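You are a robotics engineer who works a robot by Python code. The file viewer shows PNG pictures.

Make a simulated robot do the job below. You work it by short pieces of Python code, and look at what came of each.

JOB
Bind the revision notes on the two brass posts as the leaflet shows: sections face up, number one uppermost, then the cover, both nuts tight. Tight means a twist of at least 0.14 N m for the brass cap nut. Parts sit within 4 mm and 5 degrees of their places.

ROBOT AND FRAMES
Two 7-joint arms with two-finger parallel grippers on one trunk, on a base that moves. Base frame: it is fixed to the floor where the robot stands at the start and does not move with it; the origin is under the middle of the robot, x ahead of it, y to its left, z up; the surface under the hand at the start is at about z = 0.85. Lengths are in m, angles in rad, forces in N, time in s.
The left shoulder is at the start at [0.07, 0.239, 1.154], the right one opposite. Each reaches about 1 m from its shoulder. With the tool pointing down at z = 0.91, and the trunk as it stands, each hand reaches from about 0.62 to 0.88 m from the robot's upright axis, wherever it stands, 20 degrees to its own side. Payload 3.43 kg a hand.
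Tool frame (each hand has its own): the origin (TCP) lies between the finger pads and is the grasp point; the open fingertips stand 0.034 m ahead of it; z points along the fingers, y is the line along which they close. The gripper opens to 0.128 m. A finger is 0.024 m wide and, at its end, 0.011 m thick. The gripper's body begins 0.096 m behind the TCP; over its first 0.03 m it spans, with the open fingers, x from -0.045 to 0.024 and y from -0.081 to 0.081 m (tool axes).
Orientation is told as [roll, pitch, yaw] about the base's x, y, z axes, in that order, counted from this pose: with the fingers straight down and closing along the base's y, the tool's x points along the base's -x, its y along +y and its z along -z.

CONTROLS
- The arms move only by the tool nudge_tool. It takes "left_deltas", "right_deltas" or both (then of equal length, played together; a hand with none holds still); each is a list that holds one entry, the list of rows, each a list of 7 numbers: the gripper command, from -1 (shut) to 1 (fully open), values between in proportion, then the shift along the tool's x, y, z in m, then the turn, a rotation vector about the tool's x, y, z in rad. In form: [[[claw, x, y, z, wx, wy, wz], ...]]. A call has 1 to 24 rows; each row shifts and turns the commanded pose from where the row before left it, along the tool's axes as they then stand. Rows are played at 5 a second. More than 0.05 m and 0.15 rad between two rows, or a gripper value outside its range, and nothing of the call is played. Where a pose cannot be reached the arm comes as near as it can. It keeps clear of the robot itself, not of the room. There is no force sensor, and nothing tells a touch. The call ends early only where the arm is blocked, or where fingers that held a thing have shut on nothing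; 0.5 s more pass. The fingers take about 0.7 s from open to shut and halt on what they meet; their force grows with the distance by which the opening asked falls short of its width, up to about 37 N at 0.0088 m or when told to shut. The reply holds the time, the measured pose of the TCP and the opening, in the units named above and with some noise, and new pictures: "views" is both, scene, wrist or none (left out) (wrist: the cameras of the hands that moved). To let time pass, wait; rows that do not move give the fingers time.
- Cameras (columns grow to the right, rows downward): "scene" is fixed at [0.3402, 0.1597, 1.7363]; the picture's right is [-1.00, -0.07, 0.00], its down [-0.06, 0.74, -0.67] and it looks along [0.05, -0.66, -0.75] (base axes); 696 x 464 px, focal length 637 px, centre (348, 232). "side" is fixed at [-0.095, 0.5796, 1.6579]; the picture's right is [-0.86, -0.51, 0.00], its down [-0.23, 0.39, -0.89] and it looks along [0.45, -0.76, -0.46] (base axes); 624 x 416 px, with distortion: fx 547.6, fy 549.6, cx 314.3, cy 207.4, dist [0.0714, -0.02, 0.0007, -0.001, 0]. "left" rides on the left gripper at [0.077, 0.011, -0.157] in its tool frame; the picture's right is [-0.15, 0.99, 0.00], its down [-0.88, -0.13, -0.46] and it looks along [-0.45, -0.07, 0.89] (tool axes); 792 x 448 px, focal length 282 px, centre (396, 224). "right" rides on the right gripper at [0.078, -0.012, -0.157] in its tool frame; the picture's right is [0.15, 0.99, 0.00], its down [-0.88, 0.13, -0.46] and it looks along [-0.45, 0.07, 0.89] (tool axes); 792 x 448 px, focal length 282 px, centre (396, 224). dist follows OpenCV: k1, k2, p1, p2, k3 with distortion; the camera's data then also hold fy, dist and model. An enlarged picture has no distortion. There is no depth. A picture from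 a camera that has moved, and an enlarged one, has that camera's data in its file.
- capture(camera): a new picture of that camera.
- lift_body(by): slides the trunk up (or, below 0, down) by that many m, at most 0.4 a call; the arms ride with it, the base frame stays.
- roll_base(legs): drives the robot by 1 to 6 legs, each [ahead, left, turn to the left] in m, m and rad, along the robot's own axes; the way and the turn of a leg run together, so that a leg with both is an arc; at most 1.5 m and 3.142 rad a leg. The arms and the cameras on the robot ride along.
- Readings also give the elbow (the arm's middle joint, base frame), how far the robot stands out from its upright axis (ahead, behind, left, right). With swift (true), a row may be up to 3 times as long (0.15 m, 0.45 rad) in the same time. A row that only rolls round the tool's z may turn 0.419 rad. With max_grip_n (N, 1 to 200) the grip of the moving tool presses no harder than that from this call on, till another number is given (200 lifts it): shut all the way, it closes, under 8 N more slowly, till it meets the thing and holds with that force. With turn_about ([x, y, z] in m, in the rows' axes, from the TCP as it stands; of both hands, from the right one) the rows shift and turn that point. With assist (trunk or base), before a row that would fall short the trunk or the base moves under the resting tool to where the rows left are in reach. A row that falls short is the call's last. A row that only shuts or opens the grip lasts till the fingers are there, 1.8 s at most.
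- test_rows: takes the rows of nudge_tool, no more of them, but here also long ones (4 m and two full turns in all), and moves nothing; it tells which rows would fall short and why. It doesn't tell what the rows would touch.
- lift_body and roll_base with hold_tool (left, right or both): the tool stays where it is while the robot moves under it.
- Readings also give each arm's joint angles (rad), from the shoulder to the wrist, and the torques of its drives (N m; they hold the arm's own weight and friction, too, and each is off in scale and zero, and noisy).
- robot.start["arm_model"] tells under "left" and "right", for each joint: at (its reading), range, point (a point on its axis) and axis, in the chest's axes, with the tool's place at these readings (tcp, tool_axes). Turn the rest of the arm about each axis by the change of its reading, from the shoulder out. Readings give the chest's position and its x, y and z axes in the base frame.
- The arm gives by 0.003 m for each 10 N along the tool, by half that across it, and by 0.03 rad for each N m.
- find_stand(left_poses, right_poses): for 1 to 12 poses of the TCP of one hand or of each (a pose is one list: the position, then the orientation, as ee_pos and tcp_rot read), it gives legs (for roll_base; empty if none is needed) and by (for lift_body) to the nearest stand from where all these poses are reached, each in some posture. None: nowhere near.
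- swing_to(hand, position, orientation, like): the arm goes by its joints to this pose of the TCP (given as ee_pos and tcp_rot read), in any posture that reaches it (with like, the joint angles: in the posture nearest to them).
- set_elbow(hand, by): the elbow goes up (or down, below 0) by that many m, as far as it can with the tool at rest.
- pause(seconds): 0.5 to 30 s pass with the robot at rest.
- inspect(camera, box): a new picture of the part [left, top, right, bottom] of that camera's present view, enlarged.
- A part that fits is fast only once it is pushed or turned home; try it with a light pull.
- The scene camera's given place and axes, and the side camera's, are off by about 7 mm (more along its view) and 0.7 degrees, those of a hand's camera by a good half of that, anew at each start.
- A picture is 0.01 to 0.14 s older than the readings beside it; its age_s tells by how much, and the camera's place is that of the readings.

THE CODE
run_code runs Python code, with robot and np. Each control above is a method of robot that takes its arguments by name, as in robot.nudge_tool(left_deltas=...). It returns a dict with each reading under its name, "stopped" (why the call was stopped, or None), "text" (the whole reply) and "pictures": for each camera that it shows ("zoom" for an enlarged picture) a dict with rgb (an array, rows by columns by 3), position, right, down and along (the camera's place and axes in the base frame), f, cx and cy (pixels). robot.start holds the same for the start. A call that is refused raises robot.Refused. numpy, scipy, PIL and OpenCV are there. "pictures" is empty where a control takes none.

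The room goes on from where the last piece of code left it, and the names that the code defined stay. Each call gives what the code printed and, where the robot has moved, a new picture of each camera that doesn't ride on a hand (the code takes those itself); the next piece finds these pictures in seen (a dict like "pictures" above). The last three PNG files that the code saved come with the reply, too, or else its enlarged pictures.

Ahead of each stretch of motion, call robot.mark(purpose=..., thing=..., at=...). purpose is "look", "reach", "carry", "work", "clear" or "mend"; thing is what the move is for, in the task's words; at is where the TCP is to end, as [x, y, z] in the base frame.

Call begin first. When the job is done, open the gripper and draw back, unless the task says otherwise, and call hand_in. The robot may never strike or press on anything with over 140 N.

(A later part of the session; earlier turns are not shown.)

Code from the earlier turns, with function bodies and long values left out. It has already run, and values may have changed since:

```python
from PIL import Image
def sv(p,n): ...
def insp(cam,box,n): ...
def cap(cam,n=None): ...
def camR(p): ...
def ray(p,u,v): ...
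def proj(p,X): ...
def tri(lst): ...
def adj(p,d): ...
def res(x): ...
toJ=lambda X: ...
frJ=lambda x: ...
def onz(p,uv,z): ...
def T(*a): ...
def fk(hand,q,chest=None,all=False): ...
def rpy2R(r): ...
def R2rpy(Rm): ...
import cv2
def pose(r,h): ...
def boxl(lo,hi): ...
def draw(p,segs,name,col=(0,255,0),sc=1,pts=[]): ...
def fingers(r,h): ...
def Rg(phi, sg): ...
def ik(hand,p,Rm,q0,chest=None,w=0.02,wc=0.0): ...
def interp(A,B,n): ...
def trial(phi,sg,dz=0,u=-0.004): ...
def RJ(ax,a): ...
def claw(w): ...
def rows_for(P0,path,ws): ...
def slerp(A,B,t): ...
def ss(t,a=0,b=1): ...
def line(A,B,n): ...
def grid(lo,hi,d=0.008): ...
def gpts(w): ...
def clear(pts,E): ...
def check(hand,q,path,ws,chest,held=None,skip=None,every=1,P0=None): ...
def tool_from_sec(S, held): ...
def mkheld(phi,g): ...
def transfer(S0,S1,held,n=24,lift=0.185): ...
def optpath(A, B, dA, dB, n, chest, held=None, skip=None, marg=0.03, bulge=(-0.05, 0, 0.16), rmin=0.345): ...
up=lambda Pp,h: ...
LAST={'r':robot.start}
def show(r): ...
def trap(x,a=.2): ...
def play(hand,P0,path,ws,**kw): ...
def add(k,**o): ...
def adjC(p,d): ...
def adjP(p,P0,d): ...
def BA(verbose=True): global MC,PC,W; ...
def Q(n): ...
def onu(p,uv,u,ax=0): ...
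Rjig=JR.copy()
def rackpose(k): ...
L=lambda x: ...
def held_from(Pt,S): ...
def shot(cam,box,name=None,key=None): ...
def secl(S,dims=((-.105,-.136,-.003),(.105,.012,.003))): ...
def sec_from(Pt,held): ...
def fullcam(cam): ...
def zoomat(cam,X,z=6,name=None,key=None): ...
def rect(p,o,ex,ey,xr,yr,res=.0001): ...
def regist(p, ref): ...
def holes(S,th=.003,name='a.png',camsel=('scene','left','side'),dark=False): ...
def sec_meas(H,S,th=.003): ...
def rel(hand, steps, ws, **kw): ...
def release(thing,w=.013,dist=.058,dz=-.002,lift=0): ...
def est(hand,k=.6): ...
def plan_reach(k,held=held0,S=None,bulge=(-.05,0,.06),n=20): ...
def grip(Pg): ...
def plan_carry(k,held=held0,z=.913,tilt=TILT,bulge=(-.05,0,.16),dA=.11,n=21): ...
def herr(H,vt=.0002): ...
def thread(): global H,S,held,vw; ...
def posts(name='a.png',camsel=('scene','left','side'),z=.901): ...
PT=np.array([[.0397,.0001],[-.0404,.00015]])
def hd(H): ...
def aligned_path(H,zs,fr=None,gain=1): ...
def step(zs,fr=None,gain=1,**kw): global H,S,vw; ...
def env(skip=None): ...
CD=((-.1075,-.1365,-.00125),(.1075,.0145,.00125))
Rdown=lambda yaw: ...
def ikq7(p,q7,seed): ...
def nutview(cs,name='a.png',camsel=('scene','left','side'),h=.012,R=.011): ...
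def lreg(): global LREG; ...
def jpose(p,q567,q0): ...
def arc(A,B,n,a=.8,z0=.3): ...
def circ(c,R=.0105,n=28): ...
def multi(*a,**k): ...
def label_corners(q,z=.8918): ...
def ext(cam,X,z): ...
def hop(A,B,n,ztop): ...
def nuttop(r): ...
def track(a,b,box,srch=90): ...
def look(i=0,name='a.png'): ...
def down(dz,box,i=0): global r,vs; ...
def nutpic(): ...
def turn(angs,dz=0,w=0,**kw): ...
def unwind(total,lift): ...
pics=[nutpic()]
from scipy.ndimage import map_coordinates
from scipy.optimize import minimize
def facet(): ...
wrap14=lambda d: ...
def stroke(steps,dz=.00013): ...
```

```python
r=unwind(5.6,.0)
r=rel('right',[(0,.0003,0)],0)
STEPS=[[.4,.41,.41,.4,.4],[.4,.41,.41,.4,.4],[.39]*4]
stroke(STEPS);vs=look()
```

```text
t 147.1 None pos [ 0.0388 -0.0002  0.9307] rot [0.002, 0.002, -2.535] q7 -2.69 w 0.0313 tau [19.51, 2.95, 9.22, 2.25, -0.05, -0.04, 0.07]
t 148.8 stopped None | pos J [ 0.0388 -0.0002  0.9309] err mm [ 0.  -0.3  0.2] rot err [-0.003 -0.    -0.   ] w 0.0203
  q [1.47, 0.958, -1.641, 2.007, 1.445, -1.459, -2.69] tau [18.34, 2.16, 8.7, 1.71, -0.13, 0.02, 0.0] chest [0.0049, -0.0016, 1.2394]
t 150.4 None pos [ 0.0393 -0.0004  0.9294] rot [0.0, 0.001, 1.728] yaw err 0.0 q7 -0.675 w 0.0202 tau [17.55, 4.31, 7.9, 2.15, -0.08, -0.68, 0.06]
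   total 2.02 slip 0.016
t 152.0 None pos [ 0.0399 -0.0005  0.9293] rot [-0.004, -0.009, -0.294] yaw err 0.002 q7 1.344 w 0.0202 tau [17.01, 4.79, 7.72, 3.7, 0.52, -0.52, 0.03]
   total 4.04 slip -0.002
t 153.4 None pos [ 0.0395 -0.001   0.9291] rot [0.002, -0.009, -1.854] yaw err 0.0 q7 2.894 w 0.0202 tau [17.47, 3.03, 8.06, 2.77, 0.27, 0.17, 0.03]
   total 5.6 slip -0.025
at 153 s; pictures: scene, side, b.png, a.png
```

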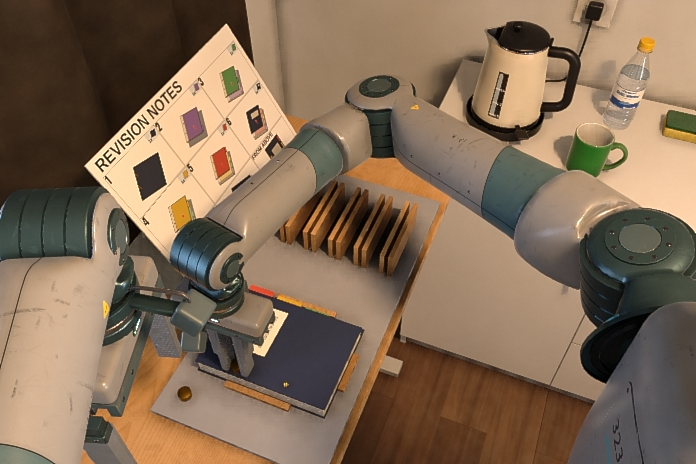

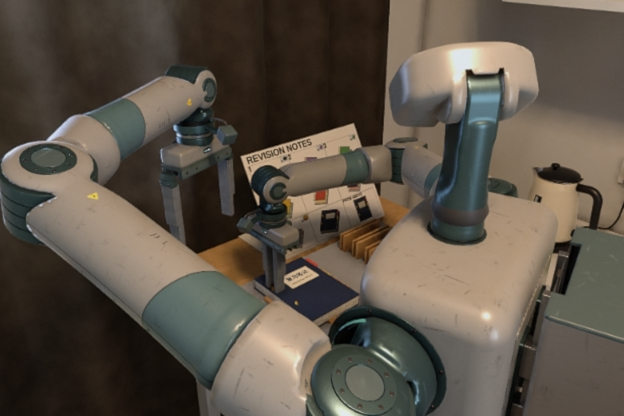

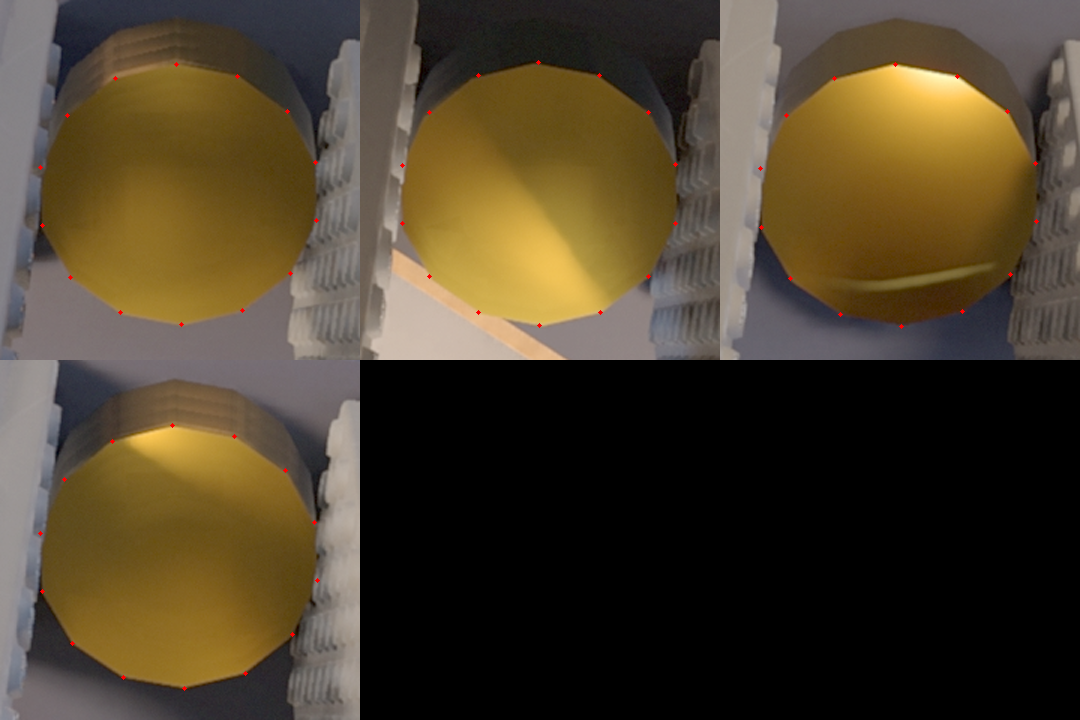

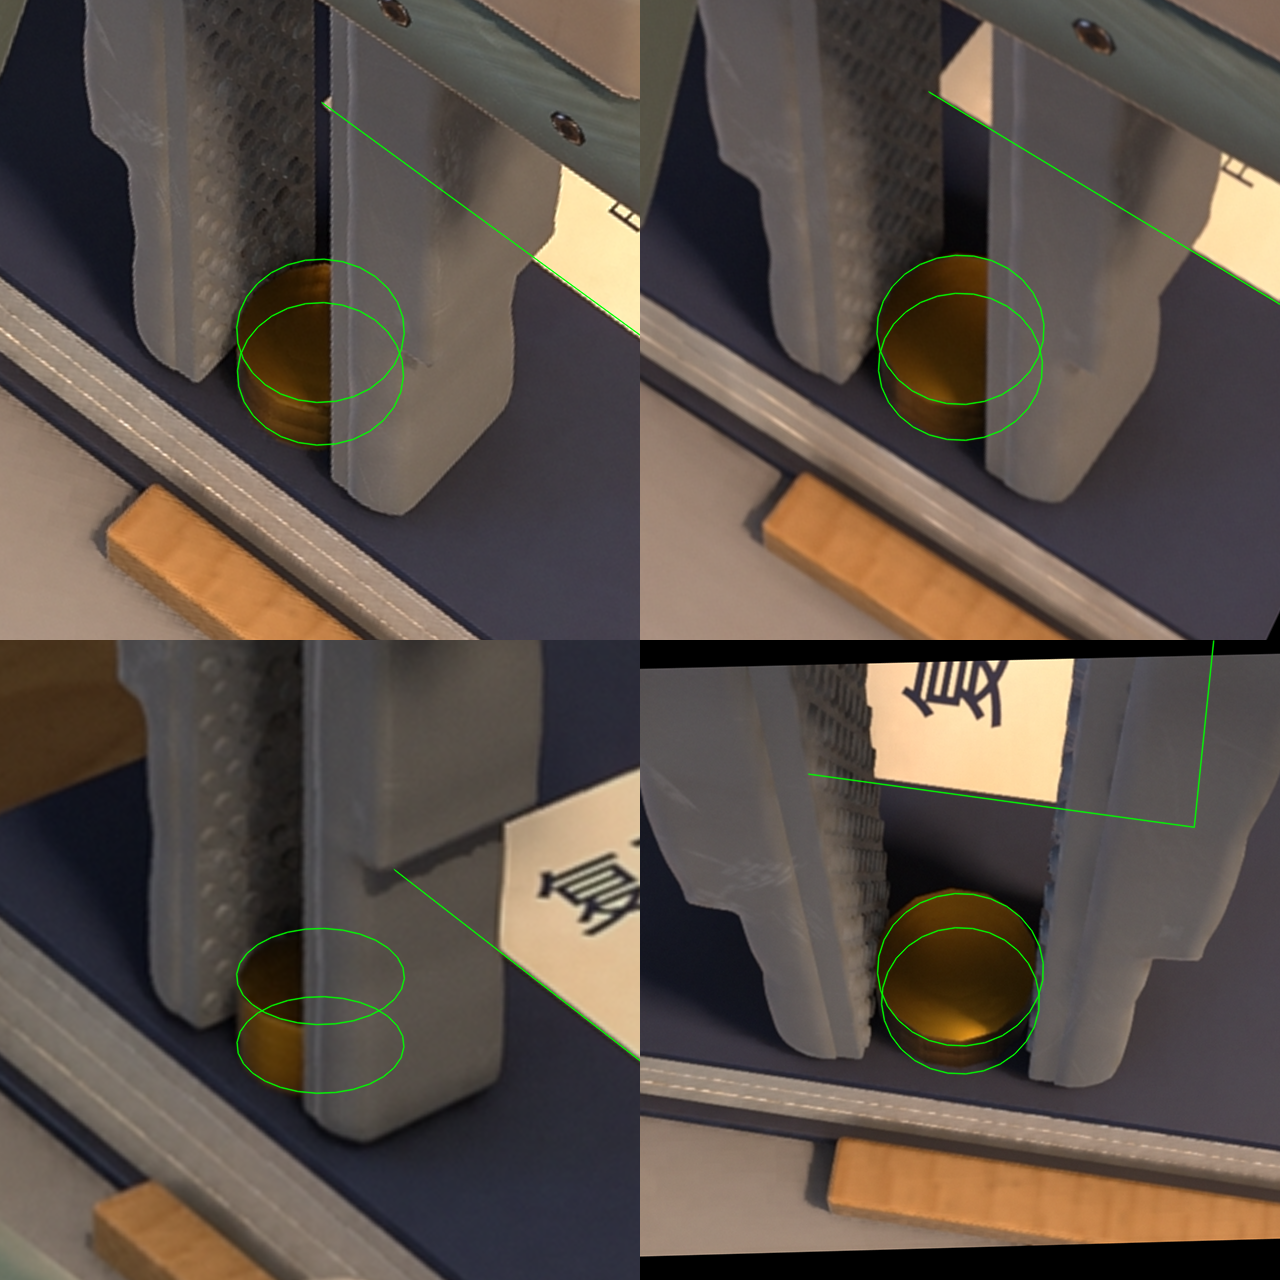

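```python
r=unwind(5.6,.0)
zt=toJ(pose(r,'right')[0])[2]
r=rel('right',[(0,0,float(np.clip(.9287-zt,-.0012,0)))],0)
stroke([[.36,.4,.36]]*5);vs=look()
```

```text
t 157.4 None pos [0.0386 0.0003 0.9287] rot [0.005, 0.005, -2.538] q7 -2.686 w 0.0316 tau [19.69, 2.98, 8.26, 2.56, -0.15, -0.41, -0.06]
t 158.4 stopped None | pos J [0.039  0.0001 0.9287] err mm [ 0.4 -0.2  0. ] rot err [0.    0.005 0.003] w 0.0205
  q [1.459, 0.958, -1.637, 2.005, 1.438, -1.456, -2.69] tau [18.75, 2.58, 8.74, 2.33, 0.05, -0.14, -0.01] chest [0.0049, -0.0016, 1.24]
t 159.7 None pos [0.0389 0.0001 0.9286] rot [-0.001, 0.005, 2.626] yaw err 0.002 q7 -1.573 w 0.0205 tau [19.0, 2.29, 9.51, 2.26, 0.18, -0.04, 0.08]
   total 1.12 slip -0.011
t 160.9 None pos [0.0388 0.0006 0.9285] rot [0.001, 0.005, 1.511] yaw err -0.005 q7 -0.456 w 0.0205 tau [18.91, 1.63, 8.98, 3.03, 0.31, 0.29, 0.08]
   total 2.24 slip -0.048
t 162.2 None pos [0.0394 0.0009 0.9265] rot [-0.007, -0.002, 0.385] yaw err 0.006 q7 0.667 w 0.0202 tau [17.89, 3.47, 8.67, 3.89, 0.51, -0.23, 0.14]
   total 3.36 slip -0.142
at 162 s; pictures: scene, side, b.png, a.png
```

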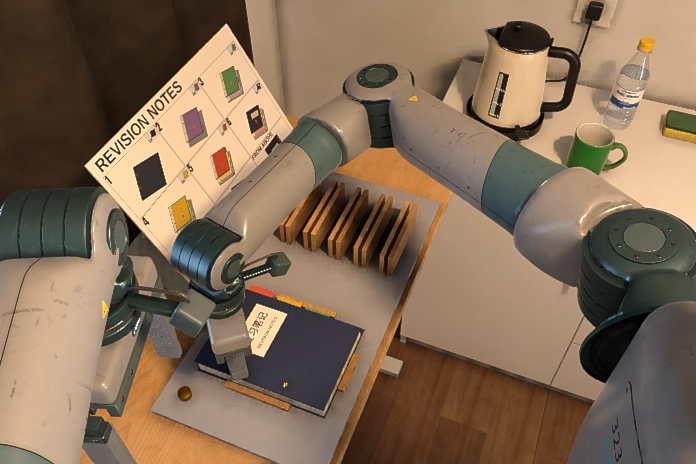

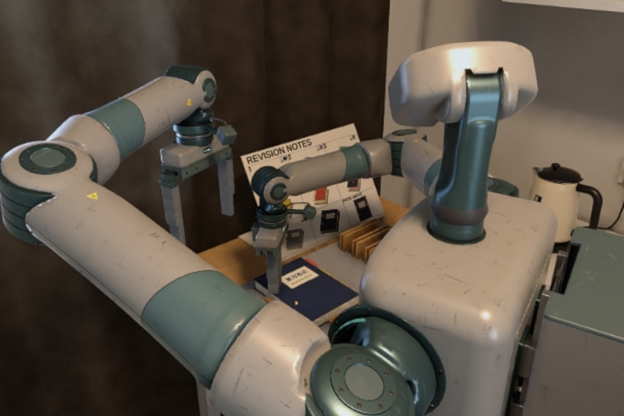

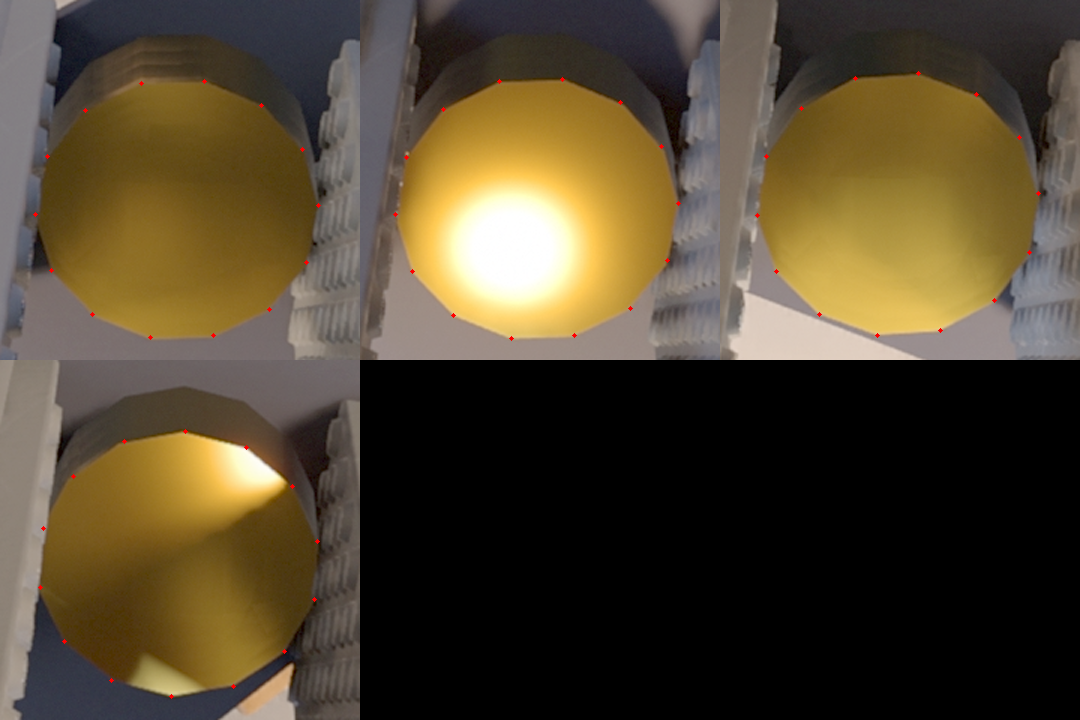

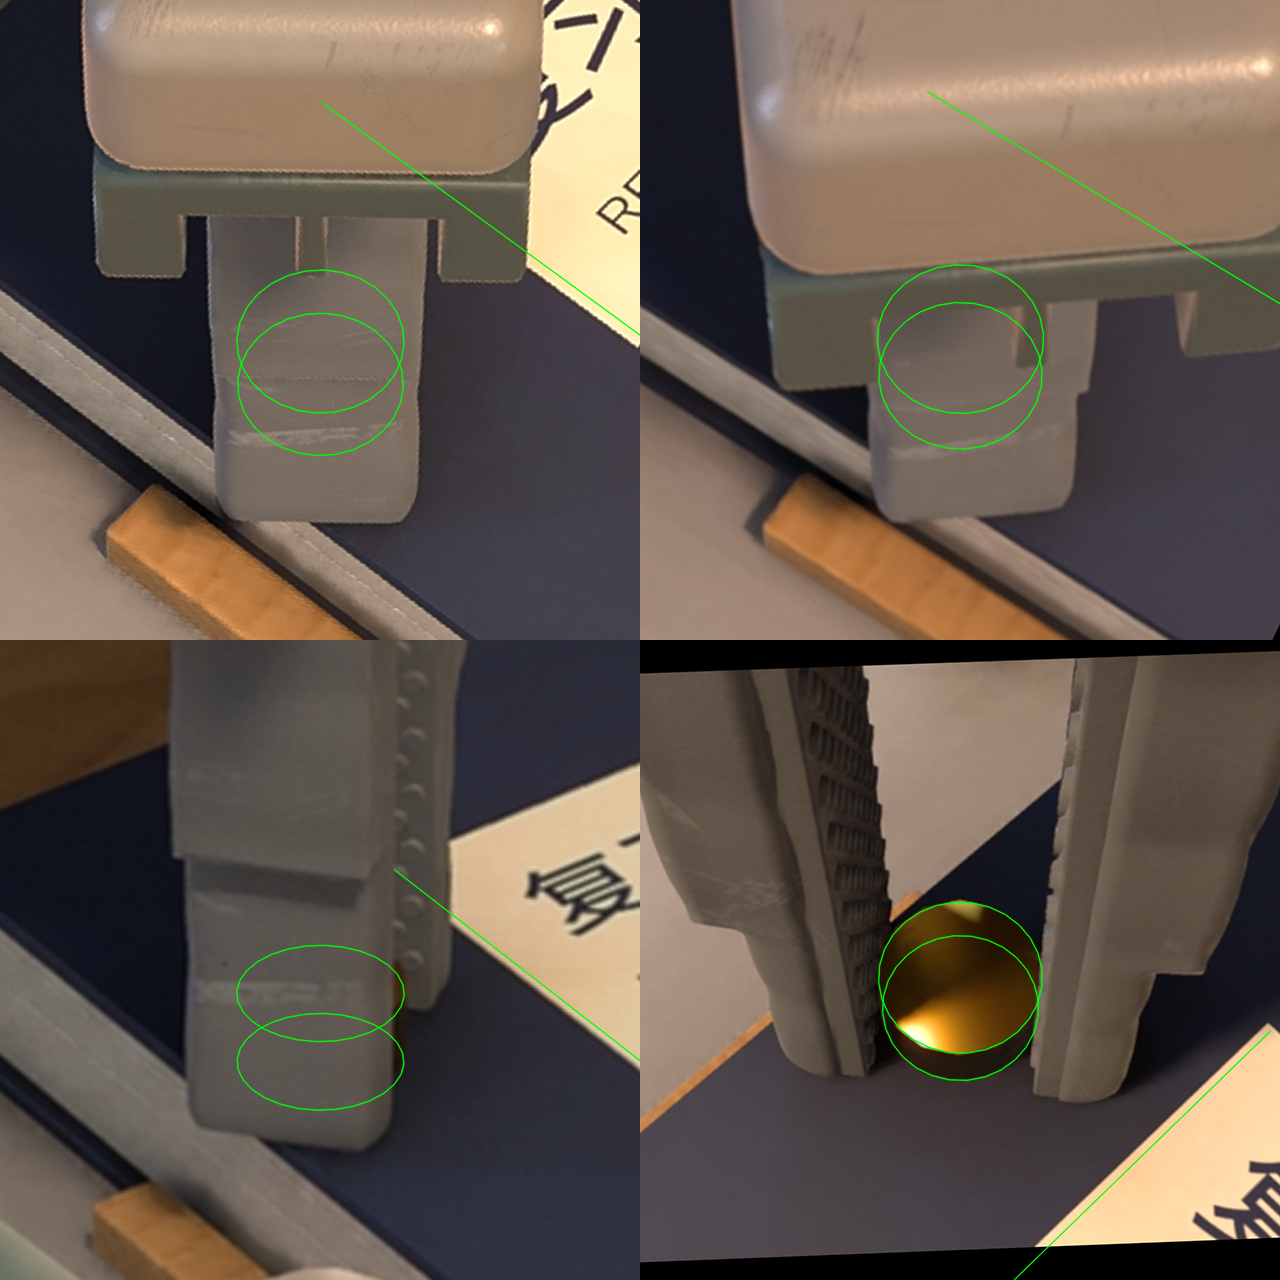

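```python
ph0,v=facet();pics=[v]
r=turn([0,0,.11,.11],max_grip_n=26);ph,v=facet();pics.append(v);print('slip',wrap14(ph-ph0+.11)-.11);ph0=ph
r=turn([.1,.1]);ph,v=facet();pics.append(v);print('slip',wrap14(ph-ph0+.1)-.1);ph0=ph
Image.fromarray(np.hstack(pics)).save('b.png')
draw(shot('scene',[180,270,400,430]),secl((frJ([0,0,.8903]),Rjig),CD),'c.png',sc=2)
```

```text
t 163.6 None pos [0.0394 0.0008 0.9265] rot [-0.006, -0.003, 0.167] yaw err -0.002 q7 0.885 w 0.0199 tau [17.44, 2.64, 8.78, 3.85, 0.79, -0.37, 0.17]
slip 0.00047233720471838436
t 164.5 None pos [0.0394 0.0008 0.9265] rot [-0.007, -0.004, -0.03] yaw err -0.003 q7 1.079 w 0.0199 tau [17.77, 3.3, 8.57, 4.34, 0.89, -0.47, 0.07]
slip -0.004110070310700903
at 164 s; pictures: scene, side, b.png, c.png
```

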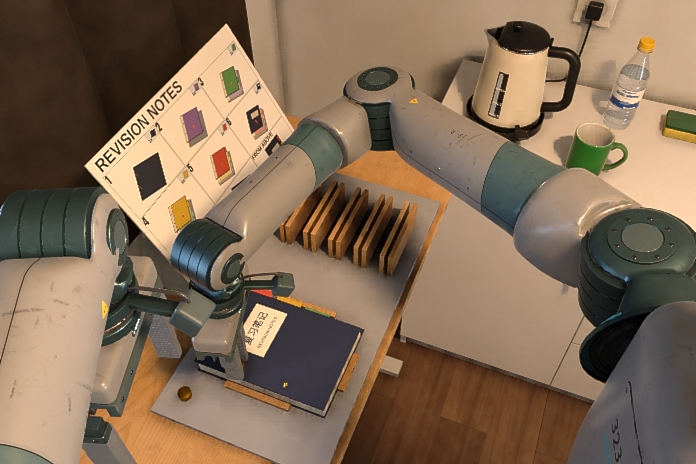

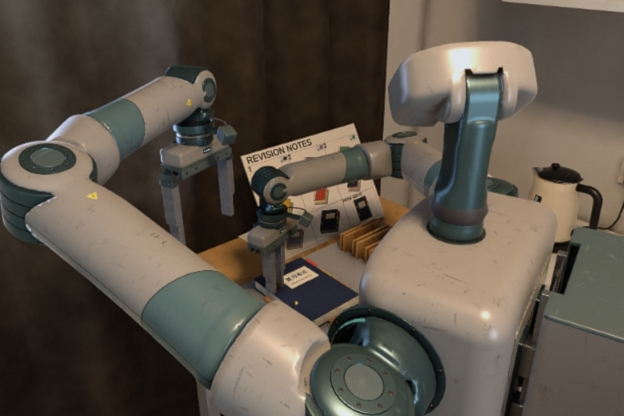

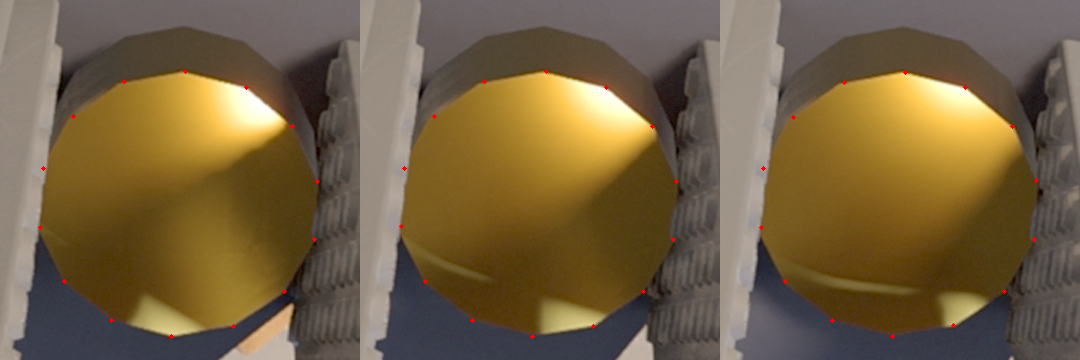

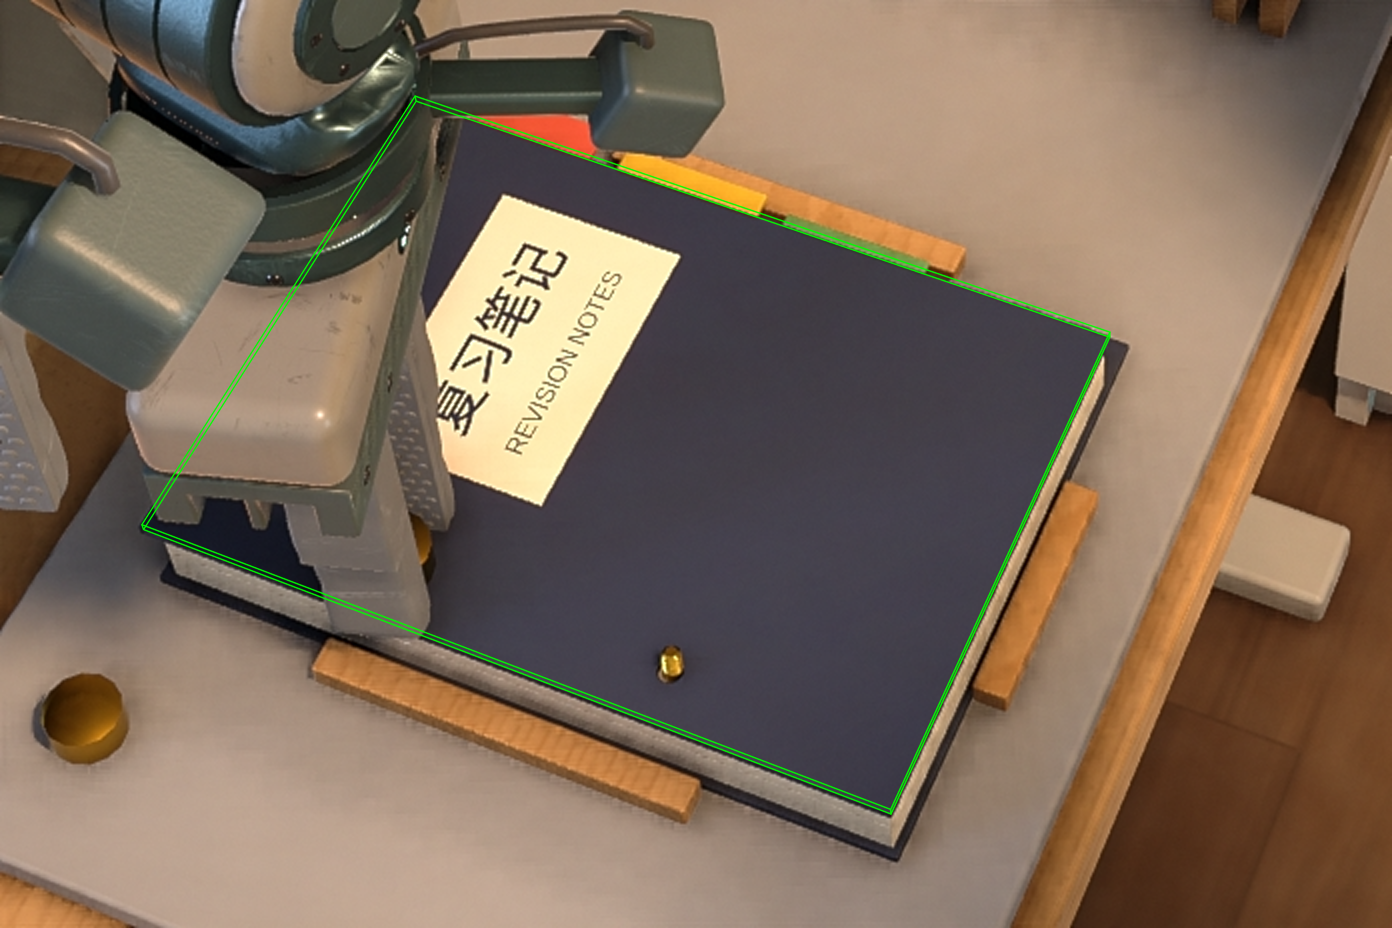

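```python
def tighten(n,a=.3,lim=.3):
    ph0,v=facet();pics=[v]
    for i in range(n):
        r=turn([a/2,a/2]);ph,v=facet();pics.append(v);s=wrap14(ph-ph0+a/2)-a/2;print('   slip',round(s,3));ph0=ph
        if s<-.1 or r['right_joint torques'][6]>lim or r['stopped']: break
    while len(pics)%4: pics.append(pics[0]*0)
    Image.fromarray(np.vstack([np.hstack(pics[i:i+4]) for i in range(0,len(pics),4)])).save('b.png')
tighten(6);vs=look()
```

```text
t 165.4 None pos [0.0391 0.0006 0.9264] rot [-0.003, -0.006, -0.331] yaw err 0.001 q7 1.379 w 0.0198 tau [18.02, 4.53, 8.56, 3.41, 0.54, -0.57, 0.14]
   slip -0.032
t 166.3 None pos [ 0.0384 -0.0002  0.9274] rot [-0.001, -0.003, -0.631] yaw err 0.0 q7 1.677 w 0.0202 tau [19.86, 4.9, 9.14, 2.17, -0.26, -0.51, 0.06]
   slip -0.319
at 166 s; pictures: scene, side, b.png, a.png
```

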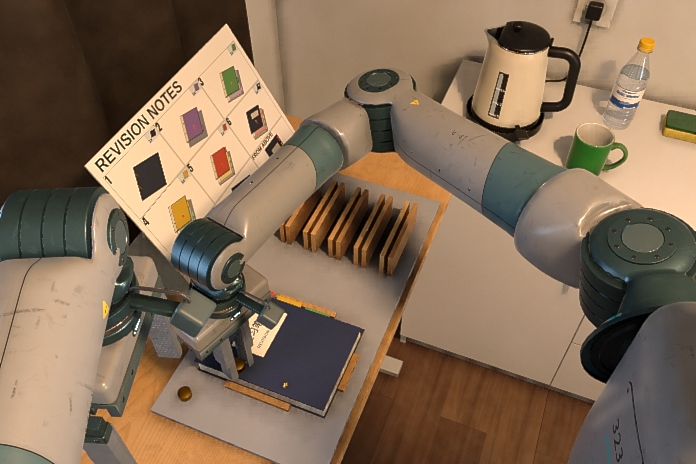

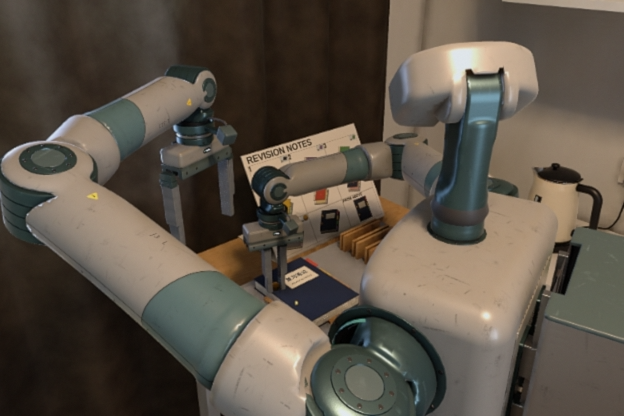

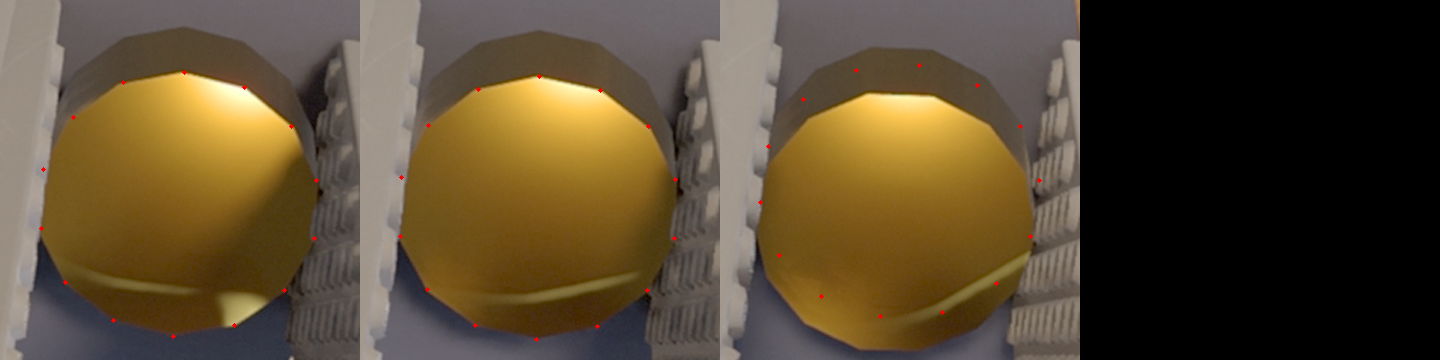

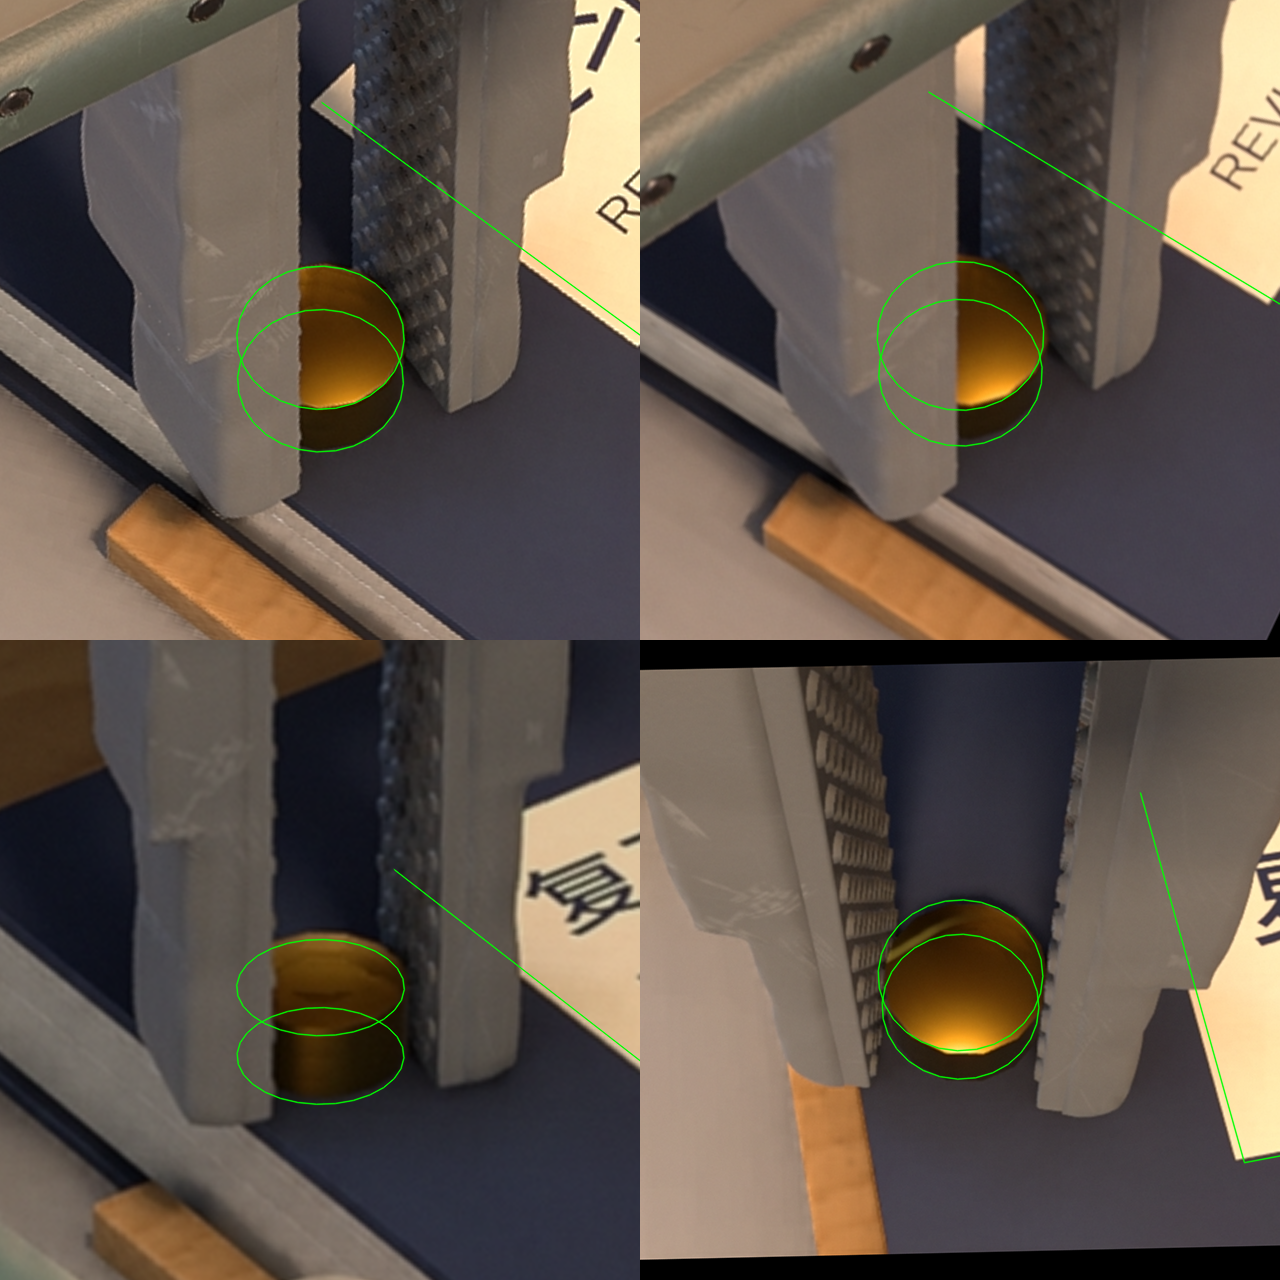

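```python
def facet():
    p=robot.inspect(camera='right',box=[330,160,462,235])['pictures']['zoom'];im=np.asarray(p['rgb']).astype(np.float32)
    g=cv2.GaussianBlur(np.log(im+12),(0,0),1.1);gx=cv2.Sobel(g,cv2.CV_32F,1,0);gy=cv2.Sobel(g,cv2.CV_32F,0,1);E=np.sqrt(np.sqrt((gx**2+gy**2).sum(2)))
    def poly(x):
        a=x[0]+np.arange(15)*2*np.pi/14;return np.stack([x[1]+x[3]*np.cos(a),x[2]+x[4]*np.sin(a)],1)
    def sc(x):
        v=poly(x);t=np.linspace(0,1,12,endpoint=False)[None,:,None];s=(v[:-1,None]*(1-t)+v[1:,None]*t).reshape(-1,2);return -map_coordinates(E,[s[:,1],s[:,0]],order=1).mean()
    c=min(([ph,384-.15*dy+dx,265+dy,94,87.5] for ph in np.arange(0,.449,.045) for dy in np.arange(-30,31,1.) for dx in(-1,0,1)),key=sc)
    s=minimize(lambda y:sc(y*[.05,1,1,1,1]),np.array(c)/[.05,1,1,1,1],method='Nelder-Mead',options=dict(initial_simplex=np.vstack([np.zeros(5),np.eye(5)*.6])+np.array(c)/[.05,1,1,1,1]))
    x=s.x*[.05,1,1,1,1];vis=cv2.resize((np.clip(im[145:385,264:504]/255,0,1)**.55*255).astype(np.uint8),None,fx=1.5,fy=1.5,interpolation=cv2.INTER_CUBIC)
    for v in poly(x): cv2.circle(vis,(int((v[0]-264+.5)*1.5),int((v[1]-145+.5)*1.5)),2,(255,0,0),-1)
    facet.x=x
    return x[0]%(2*np.pi/14),vis
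ph0,v=facet();pics=[v]
for i in range(3):
    r=turn([0,.08,.08] if i==0 else [.08,.08],max_grip_n=200);ph,v=facet();pics.append(v);s=wrap14(ph-ph0+.08)-.08;print('   slip',round(s,3),facet.x);ph0=ph
    if r['right_joint torques'][6]>.3: break
Image.fromarray(np.hstack(pics)).save('b.png')
```

```text
t 167.5 None pos [0.0392 0.0005 0.9267] rot [0.0, -0.002, -0.79] yaw err -0.001 q7 1.833 w 0.0201 tau [18.67, 4.65, 9.54, 2.71, -0.1, -0.03, 0.19]
   slip -0.023 [  0.0169 379.8776 278.3942  93.8743  87.6026]
t 168.4 None pos [0.0392 0.0006 0.9267] rot [-0.002, -0.003, -0.944] yaw err -0.006 q7 1.986 w 0.0201 tau [17.92, 3.98, 9.38, 2.65, 0.11, -0.36, 0.17]
   slip 0.009 [  0.0263 379.8779 278.5189  93.9309  87.7095]
t 169.4 None pos [0.0394 0.0008 0.9267] rot [0.0, -0.002, -1.104] yaw err 0.0 q7 2.149 w 0.0201 tau [19.63, 4.6, 8.59, 2.82, 0.03, -0.07, 0.19]
   slip -0.003 [  0.0234 380.0219 278.6963  93.6757  87.8629]
at 169 s; pictures: scene, side, b.png
```

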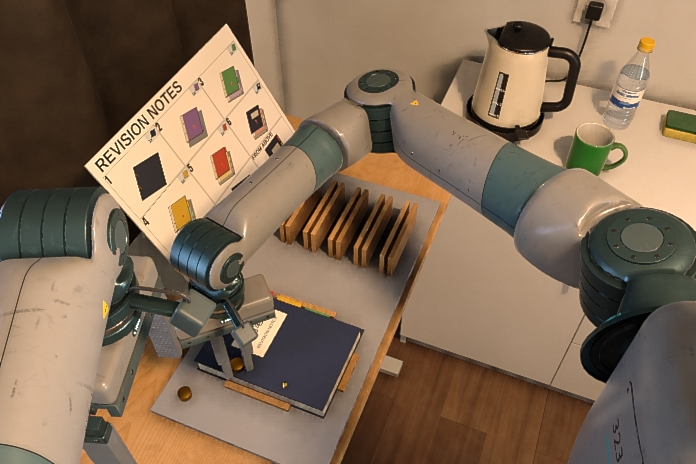

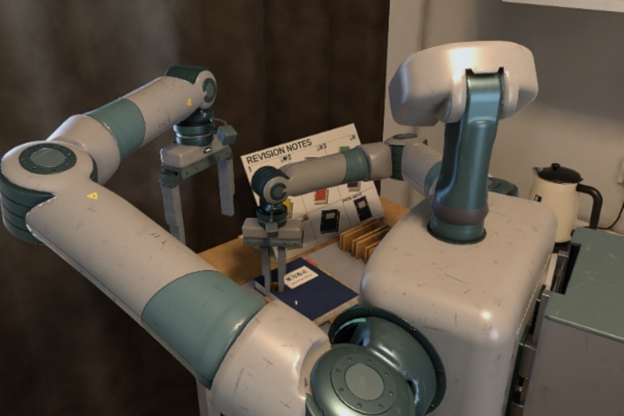

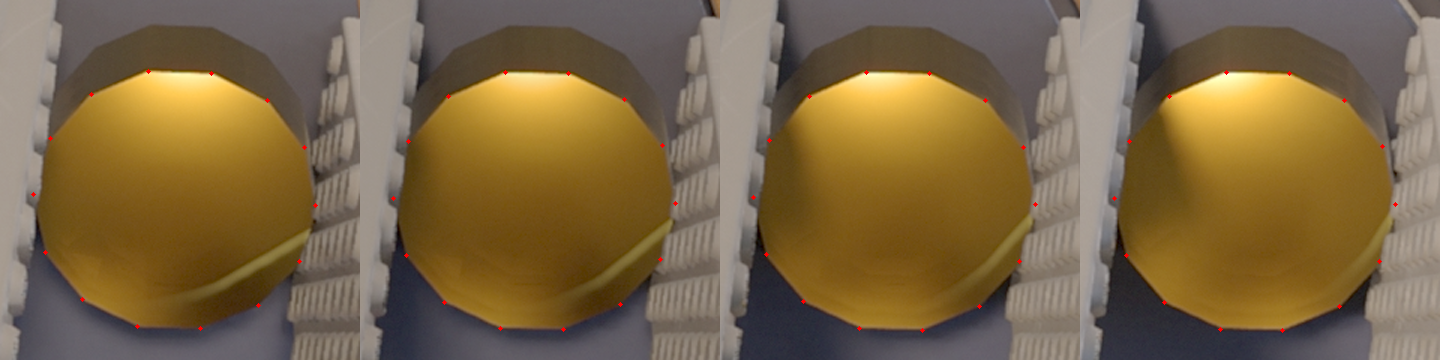

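```python
tighten(4,.195,.32)
```

```text
t 170.3 None pos [0.0393 0.0006 0.9267] rot [-0.001, -0.002, -1.306] yaw err 0.007 q7 2.347 w 0.0201 tau [17.79, 3.91, 9.29, 2.6, 0.17, -0.41, 0.15]
   slip -0.001
t 171.2 None pos [0.0395 0.0006 0.9267] rot [0.002, -0.003, -1.502] yaw err 0.001 q7 2.543 w 0.0201 tau [17.55, 4.99, 8.85, 3.74, 0.64, -0.67, 0.22]
   slip -0.021
t 172.1 None pos [0.0397 0.0004 0.9267] rot [0.002, 0.0, -1.696] yaw err -0.001 q7 2.735 w 0.02 tau [17.21, 5.46, 8.26, 3.53, 0.52, -0.72, 0.22]
   slip -0.115
at 172 s; pictures: scene, side, b.png
```

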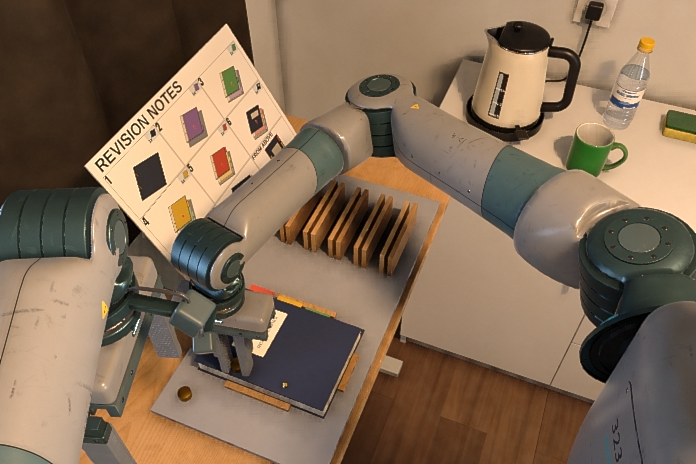

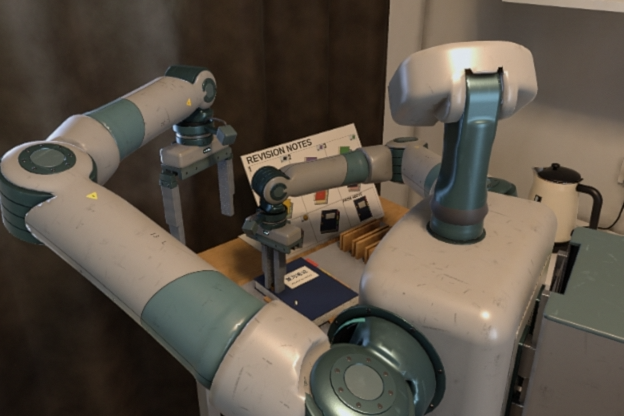

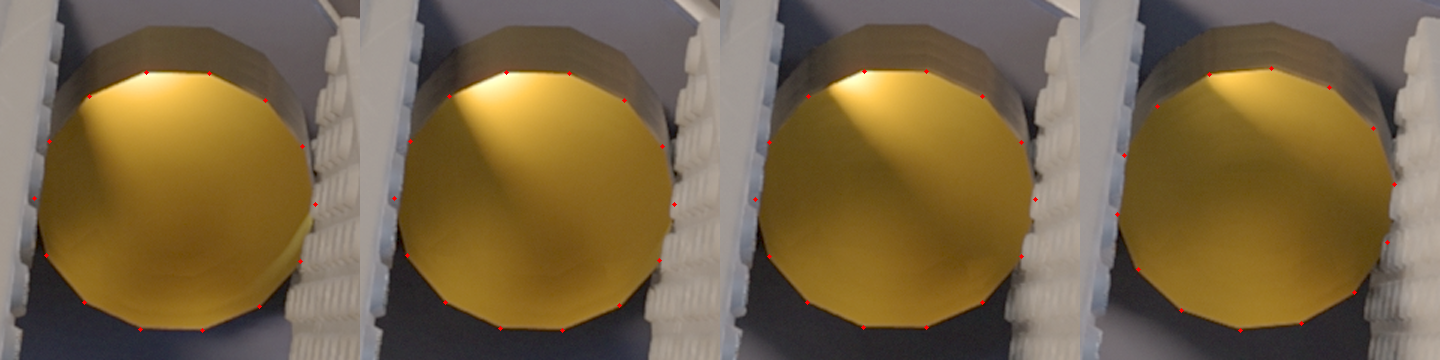

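```python
def tavg(n=4):
    a=[]
    for i in range(n): r=robot.pause(seconds=.5);LAST['r']=r;a.append(r['right_joint torques'])
    a=np.array(a);print('tau7',a[:,6],'mean all',a.mean(0).round(2));return a[:,6].mean()
tl=tavg(4)
r=unwind(4.8,.0012)
t0=tavg(4);print('net',tl-t0)
ph,v=facet();print(facet.x);vs=look()
```

```text
tau7 [0.22 0.1  0.13 0.07] mean all [18.03  5.29  8.36  3.6   0.57 -0.69  0.13]
t 177.7 None pos [0.0389 0.0009 0.9287] rot [0.004, 0.002, 3.099] q7 -2.042 w 0.0309 tau [19.22, 3.02, 9.33, 2.32, -0.06, -0.04, 0.02]
tau7 [0.07 0.05 0.01 0.05] mean all [19.28  2.39  9.06  2.38 -0.11 -0.13  0.04]
net 0.085
[ -0.2337 391.5449 259.9045  94.1969  87.1671]
at 180 s; pictures: scene, side, a.png
```

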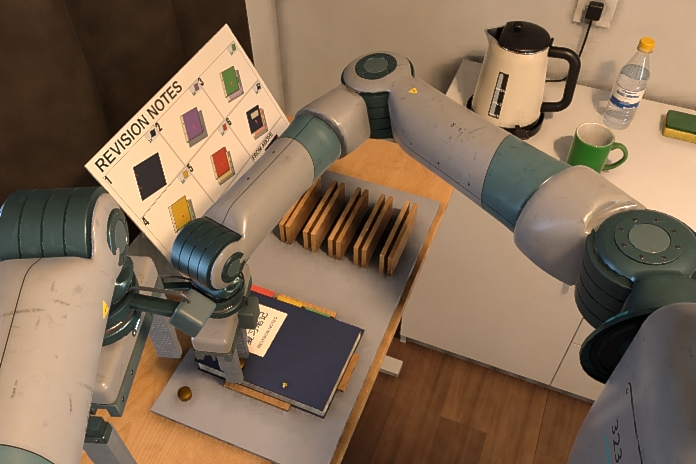

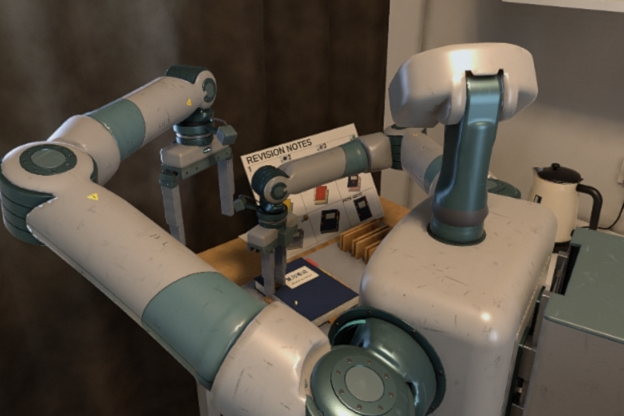

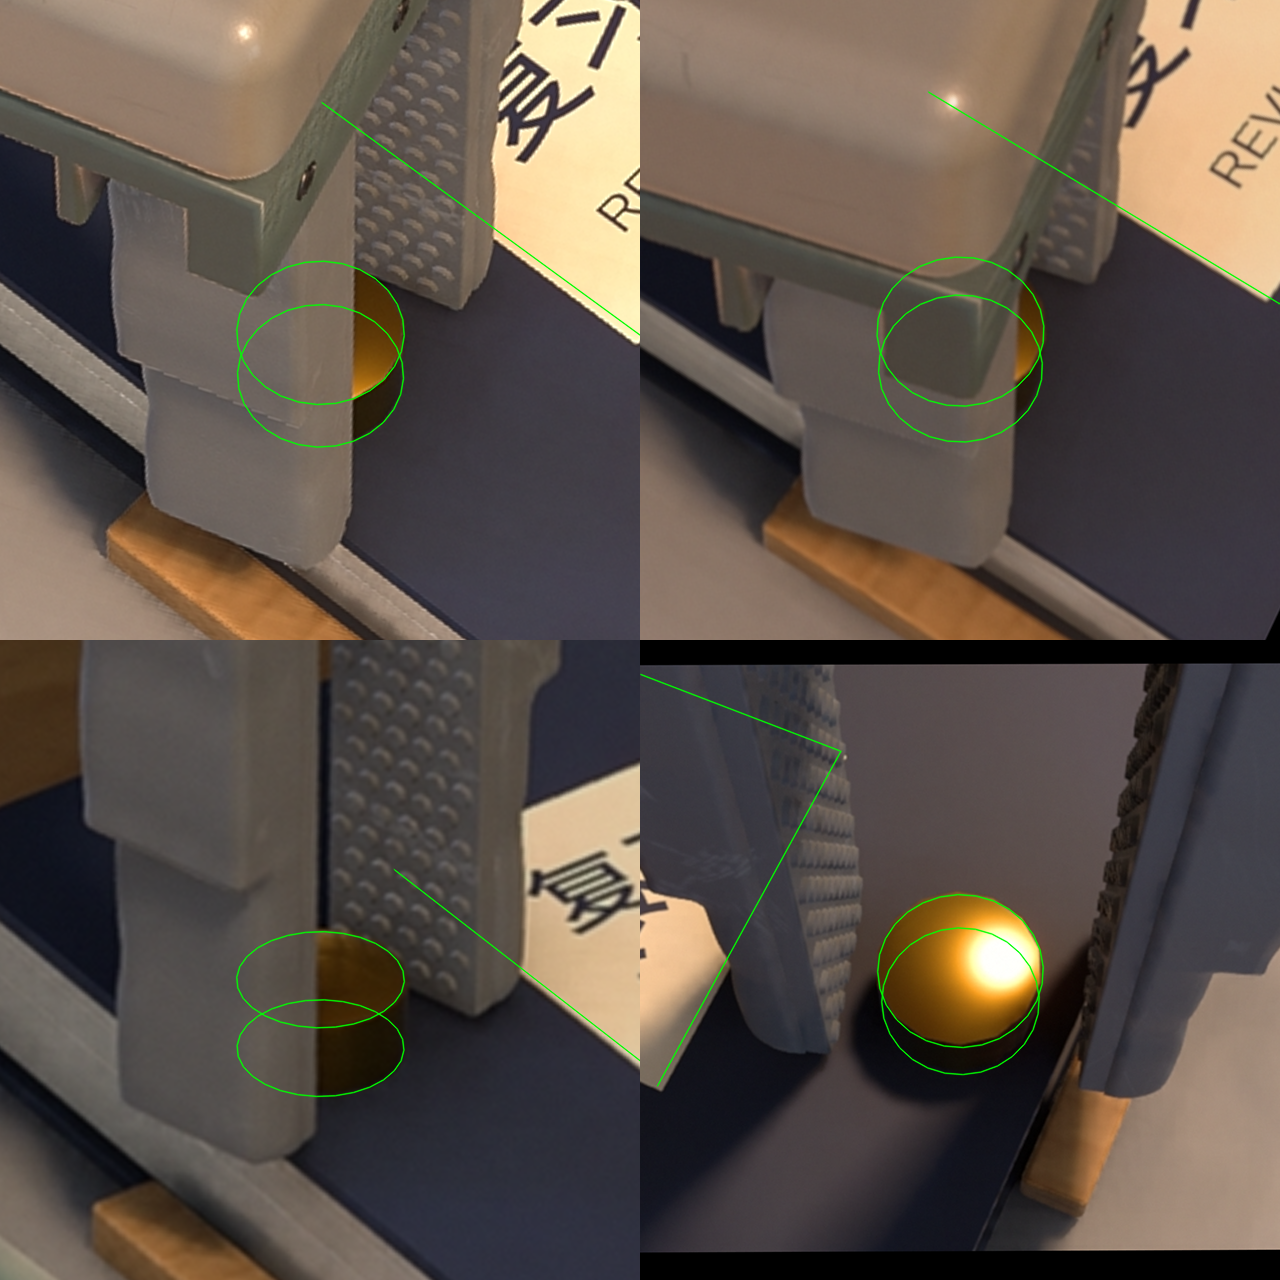

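```python
r=robot.nudge_tool(right_deltas=[[[claw(.031),0,.0007,.0011,0,0,0],[-1,0,0,0,0,0,0]]]);LAST['r']=r;print(toJ(pose(r,'right')[0]),r['right_width'],r['right_joint torques'])
def tighten(n,a=.2,lim=.4):
    ph0,v=facet();pics=[v];full=0
    for i in range(n):
        r=turn([a]);ph,v=facet();pics.append(v);s=wrap14(ph-ph0+a/2)-a/2;print('   slip',round(s,3),facet.x[1:3].round(1));ph0=ph
        full=full+1 if s<-.75*a else 0
        if full>=2 or r['right_joint torques'][6]>lim or r['stopped']: break
    while len(pics)%4: pics.append(pics[0]*0)
    Image.fromarray(np.vstack([np.hstack(pics[i:i+4]) for i in range(0,len(pics),4)])).save('b.png')
tighten(6)
```

```text
[0.039  0.0005 0.9284] 0.0201 [18.16, 3.66, 8.5, 2.09, -0.25, -0.3, -0.07]
t 181.2 None pos [0.0388 0.0002 0.9285] rot [0.003, 0.002, 2.906] yaw err -0.009 q7 -1.85 w 0.0197 tau [18.15, 2.4, 7.57, 2.73, 0.03, -0.26, 0.11]
   slip -0.189 [382.8 259.8]
t 182.0 None pos [ 0.0388 -0.0003  0.9284] rot [0.0, -0.002, 2.71] yaw err -0.004 q7 -1.66 w 0.0189 tau [18.48, 4.49, 8.89, 1.78, -0.32, -0.69, 0.38]
   slip -0.195 [381.5 257.5]
at 182 s; pictures: scene, side, b.png
```

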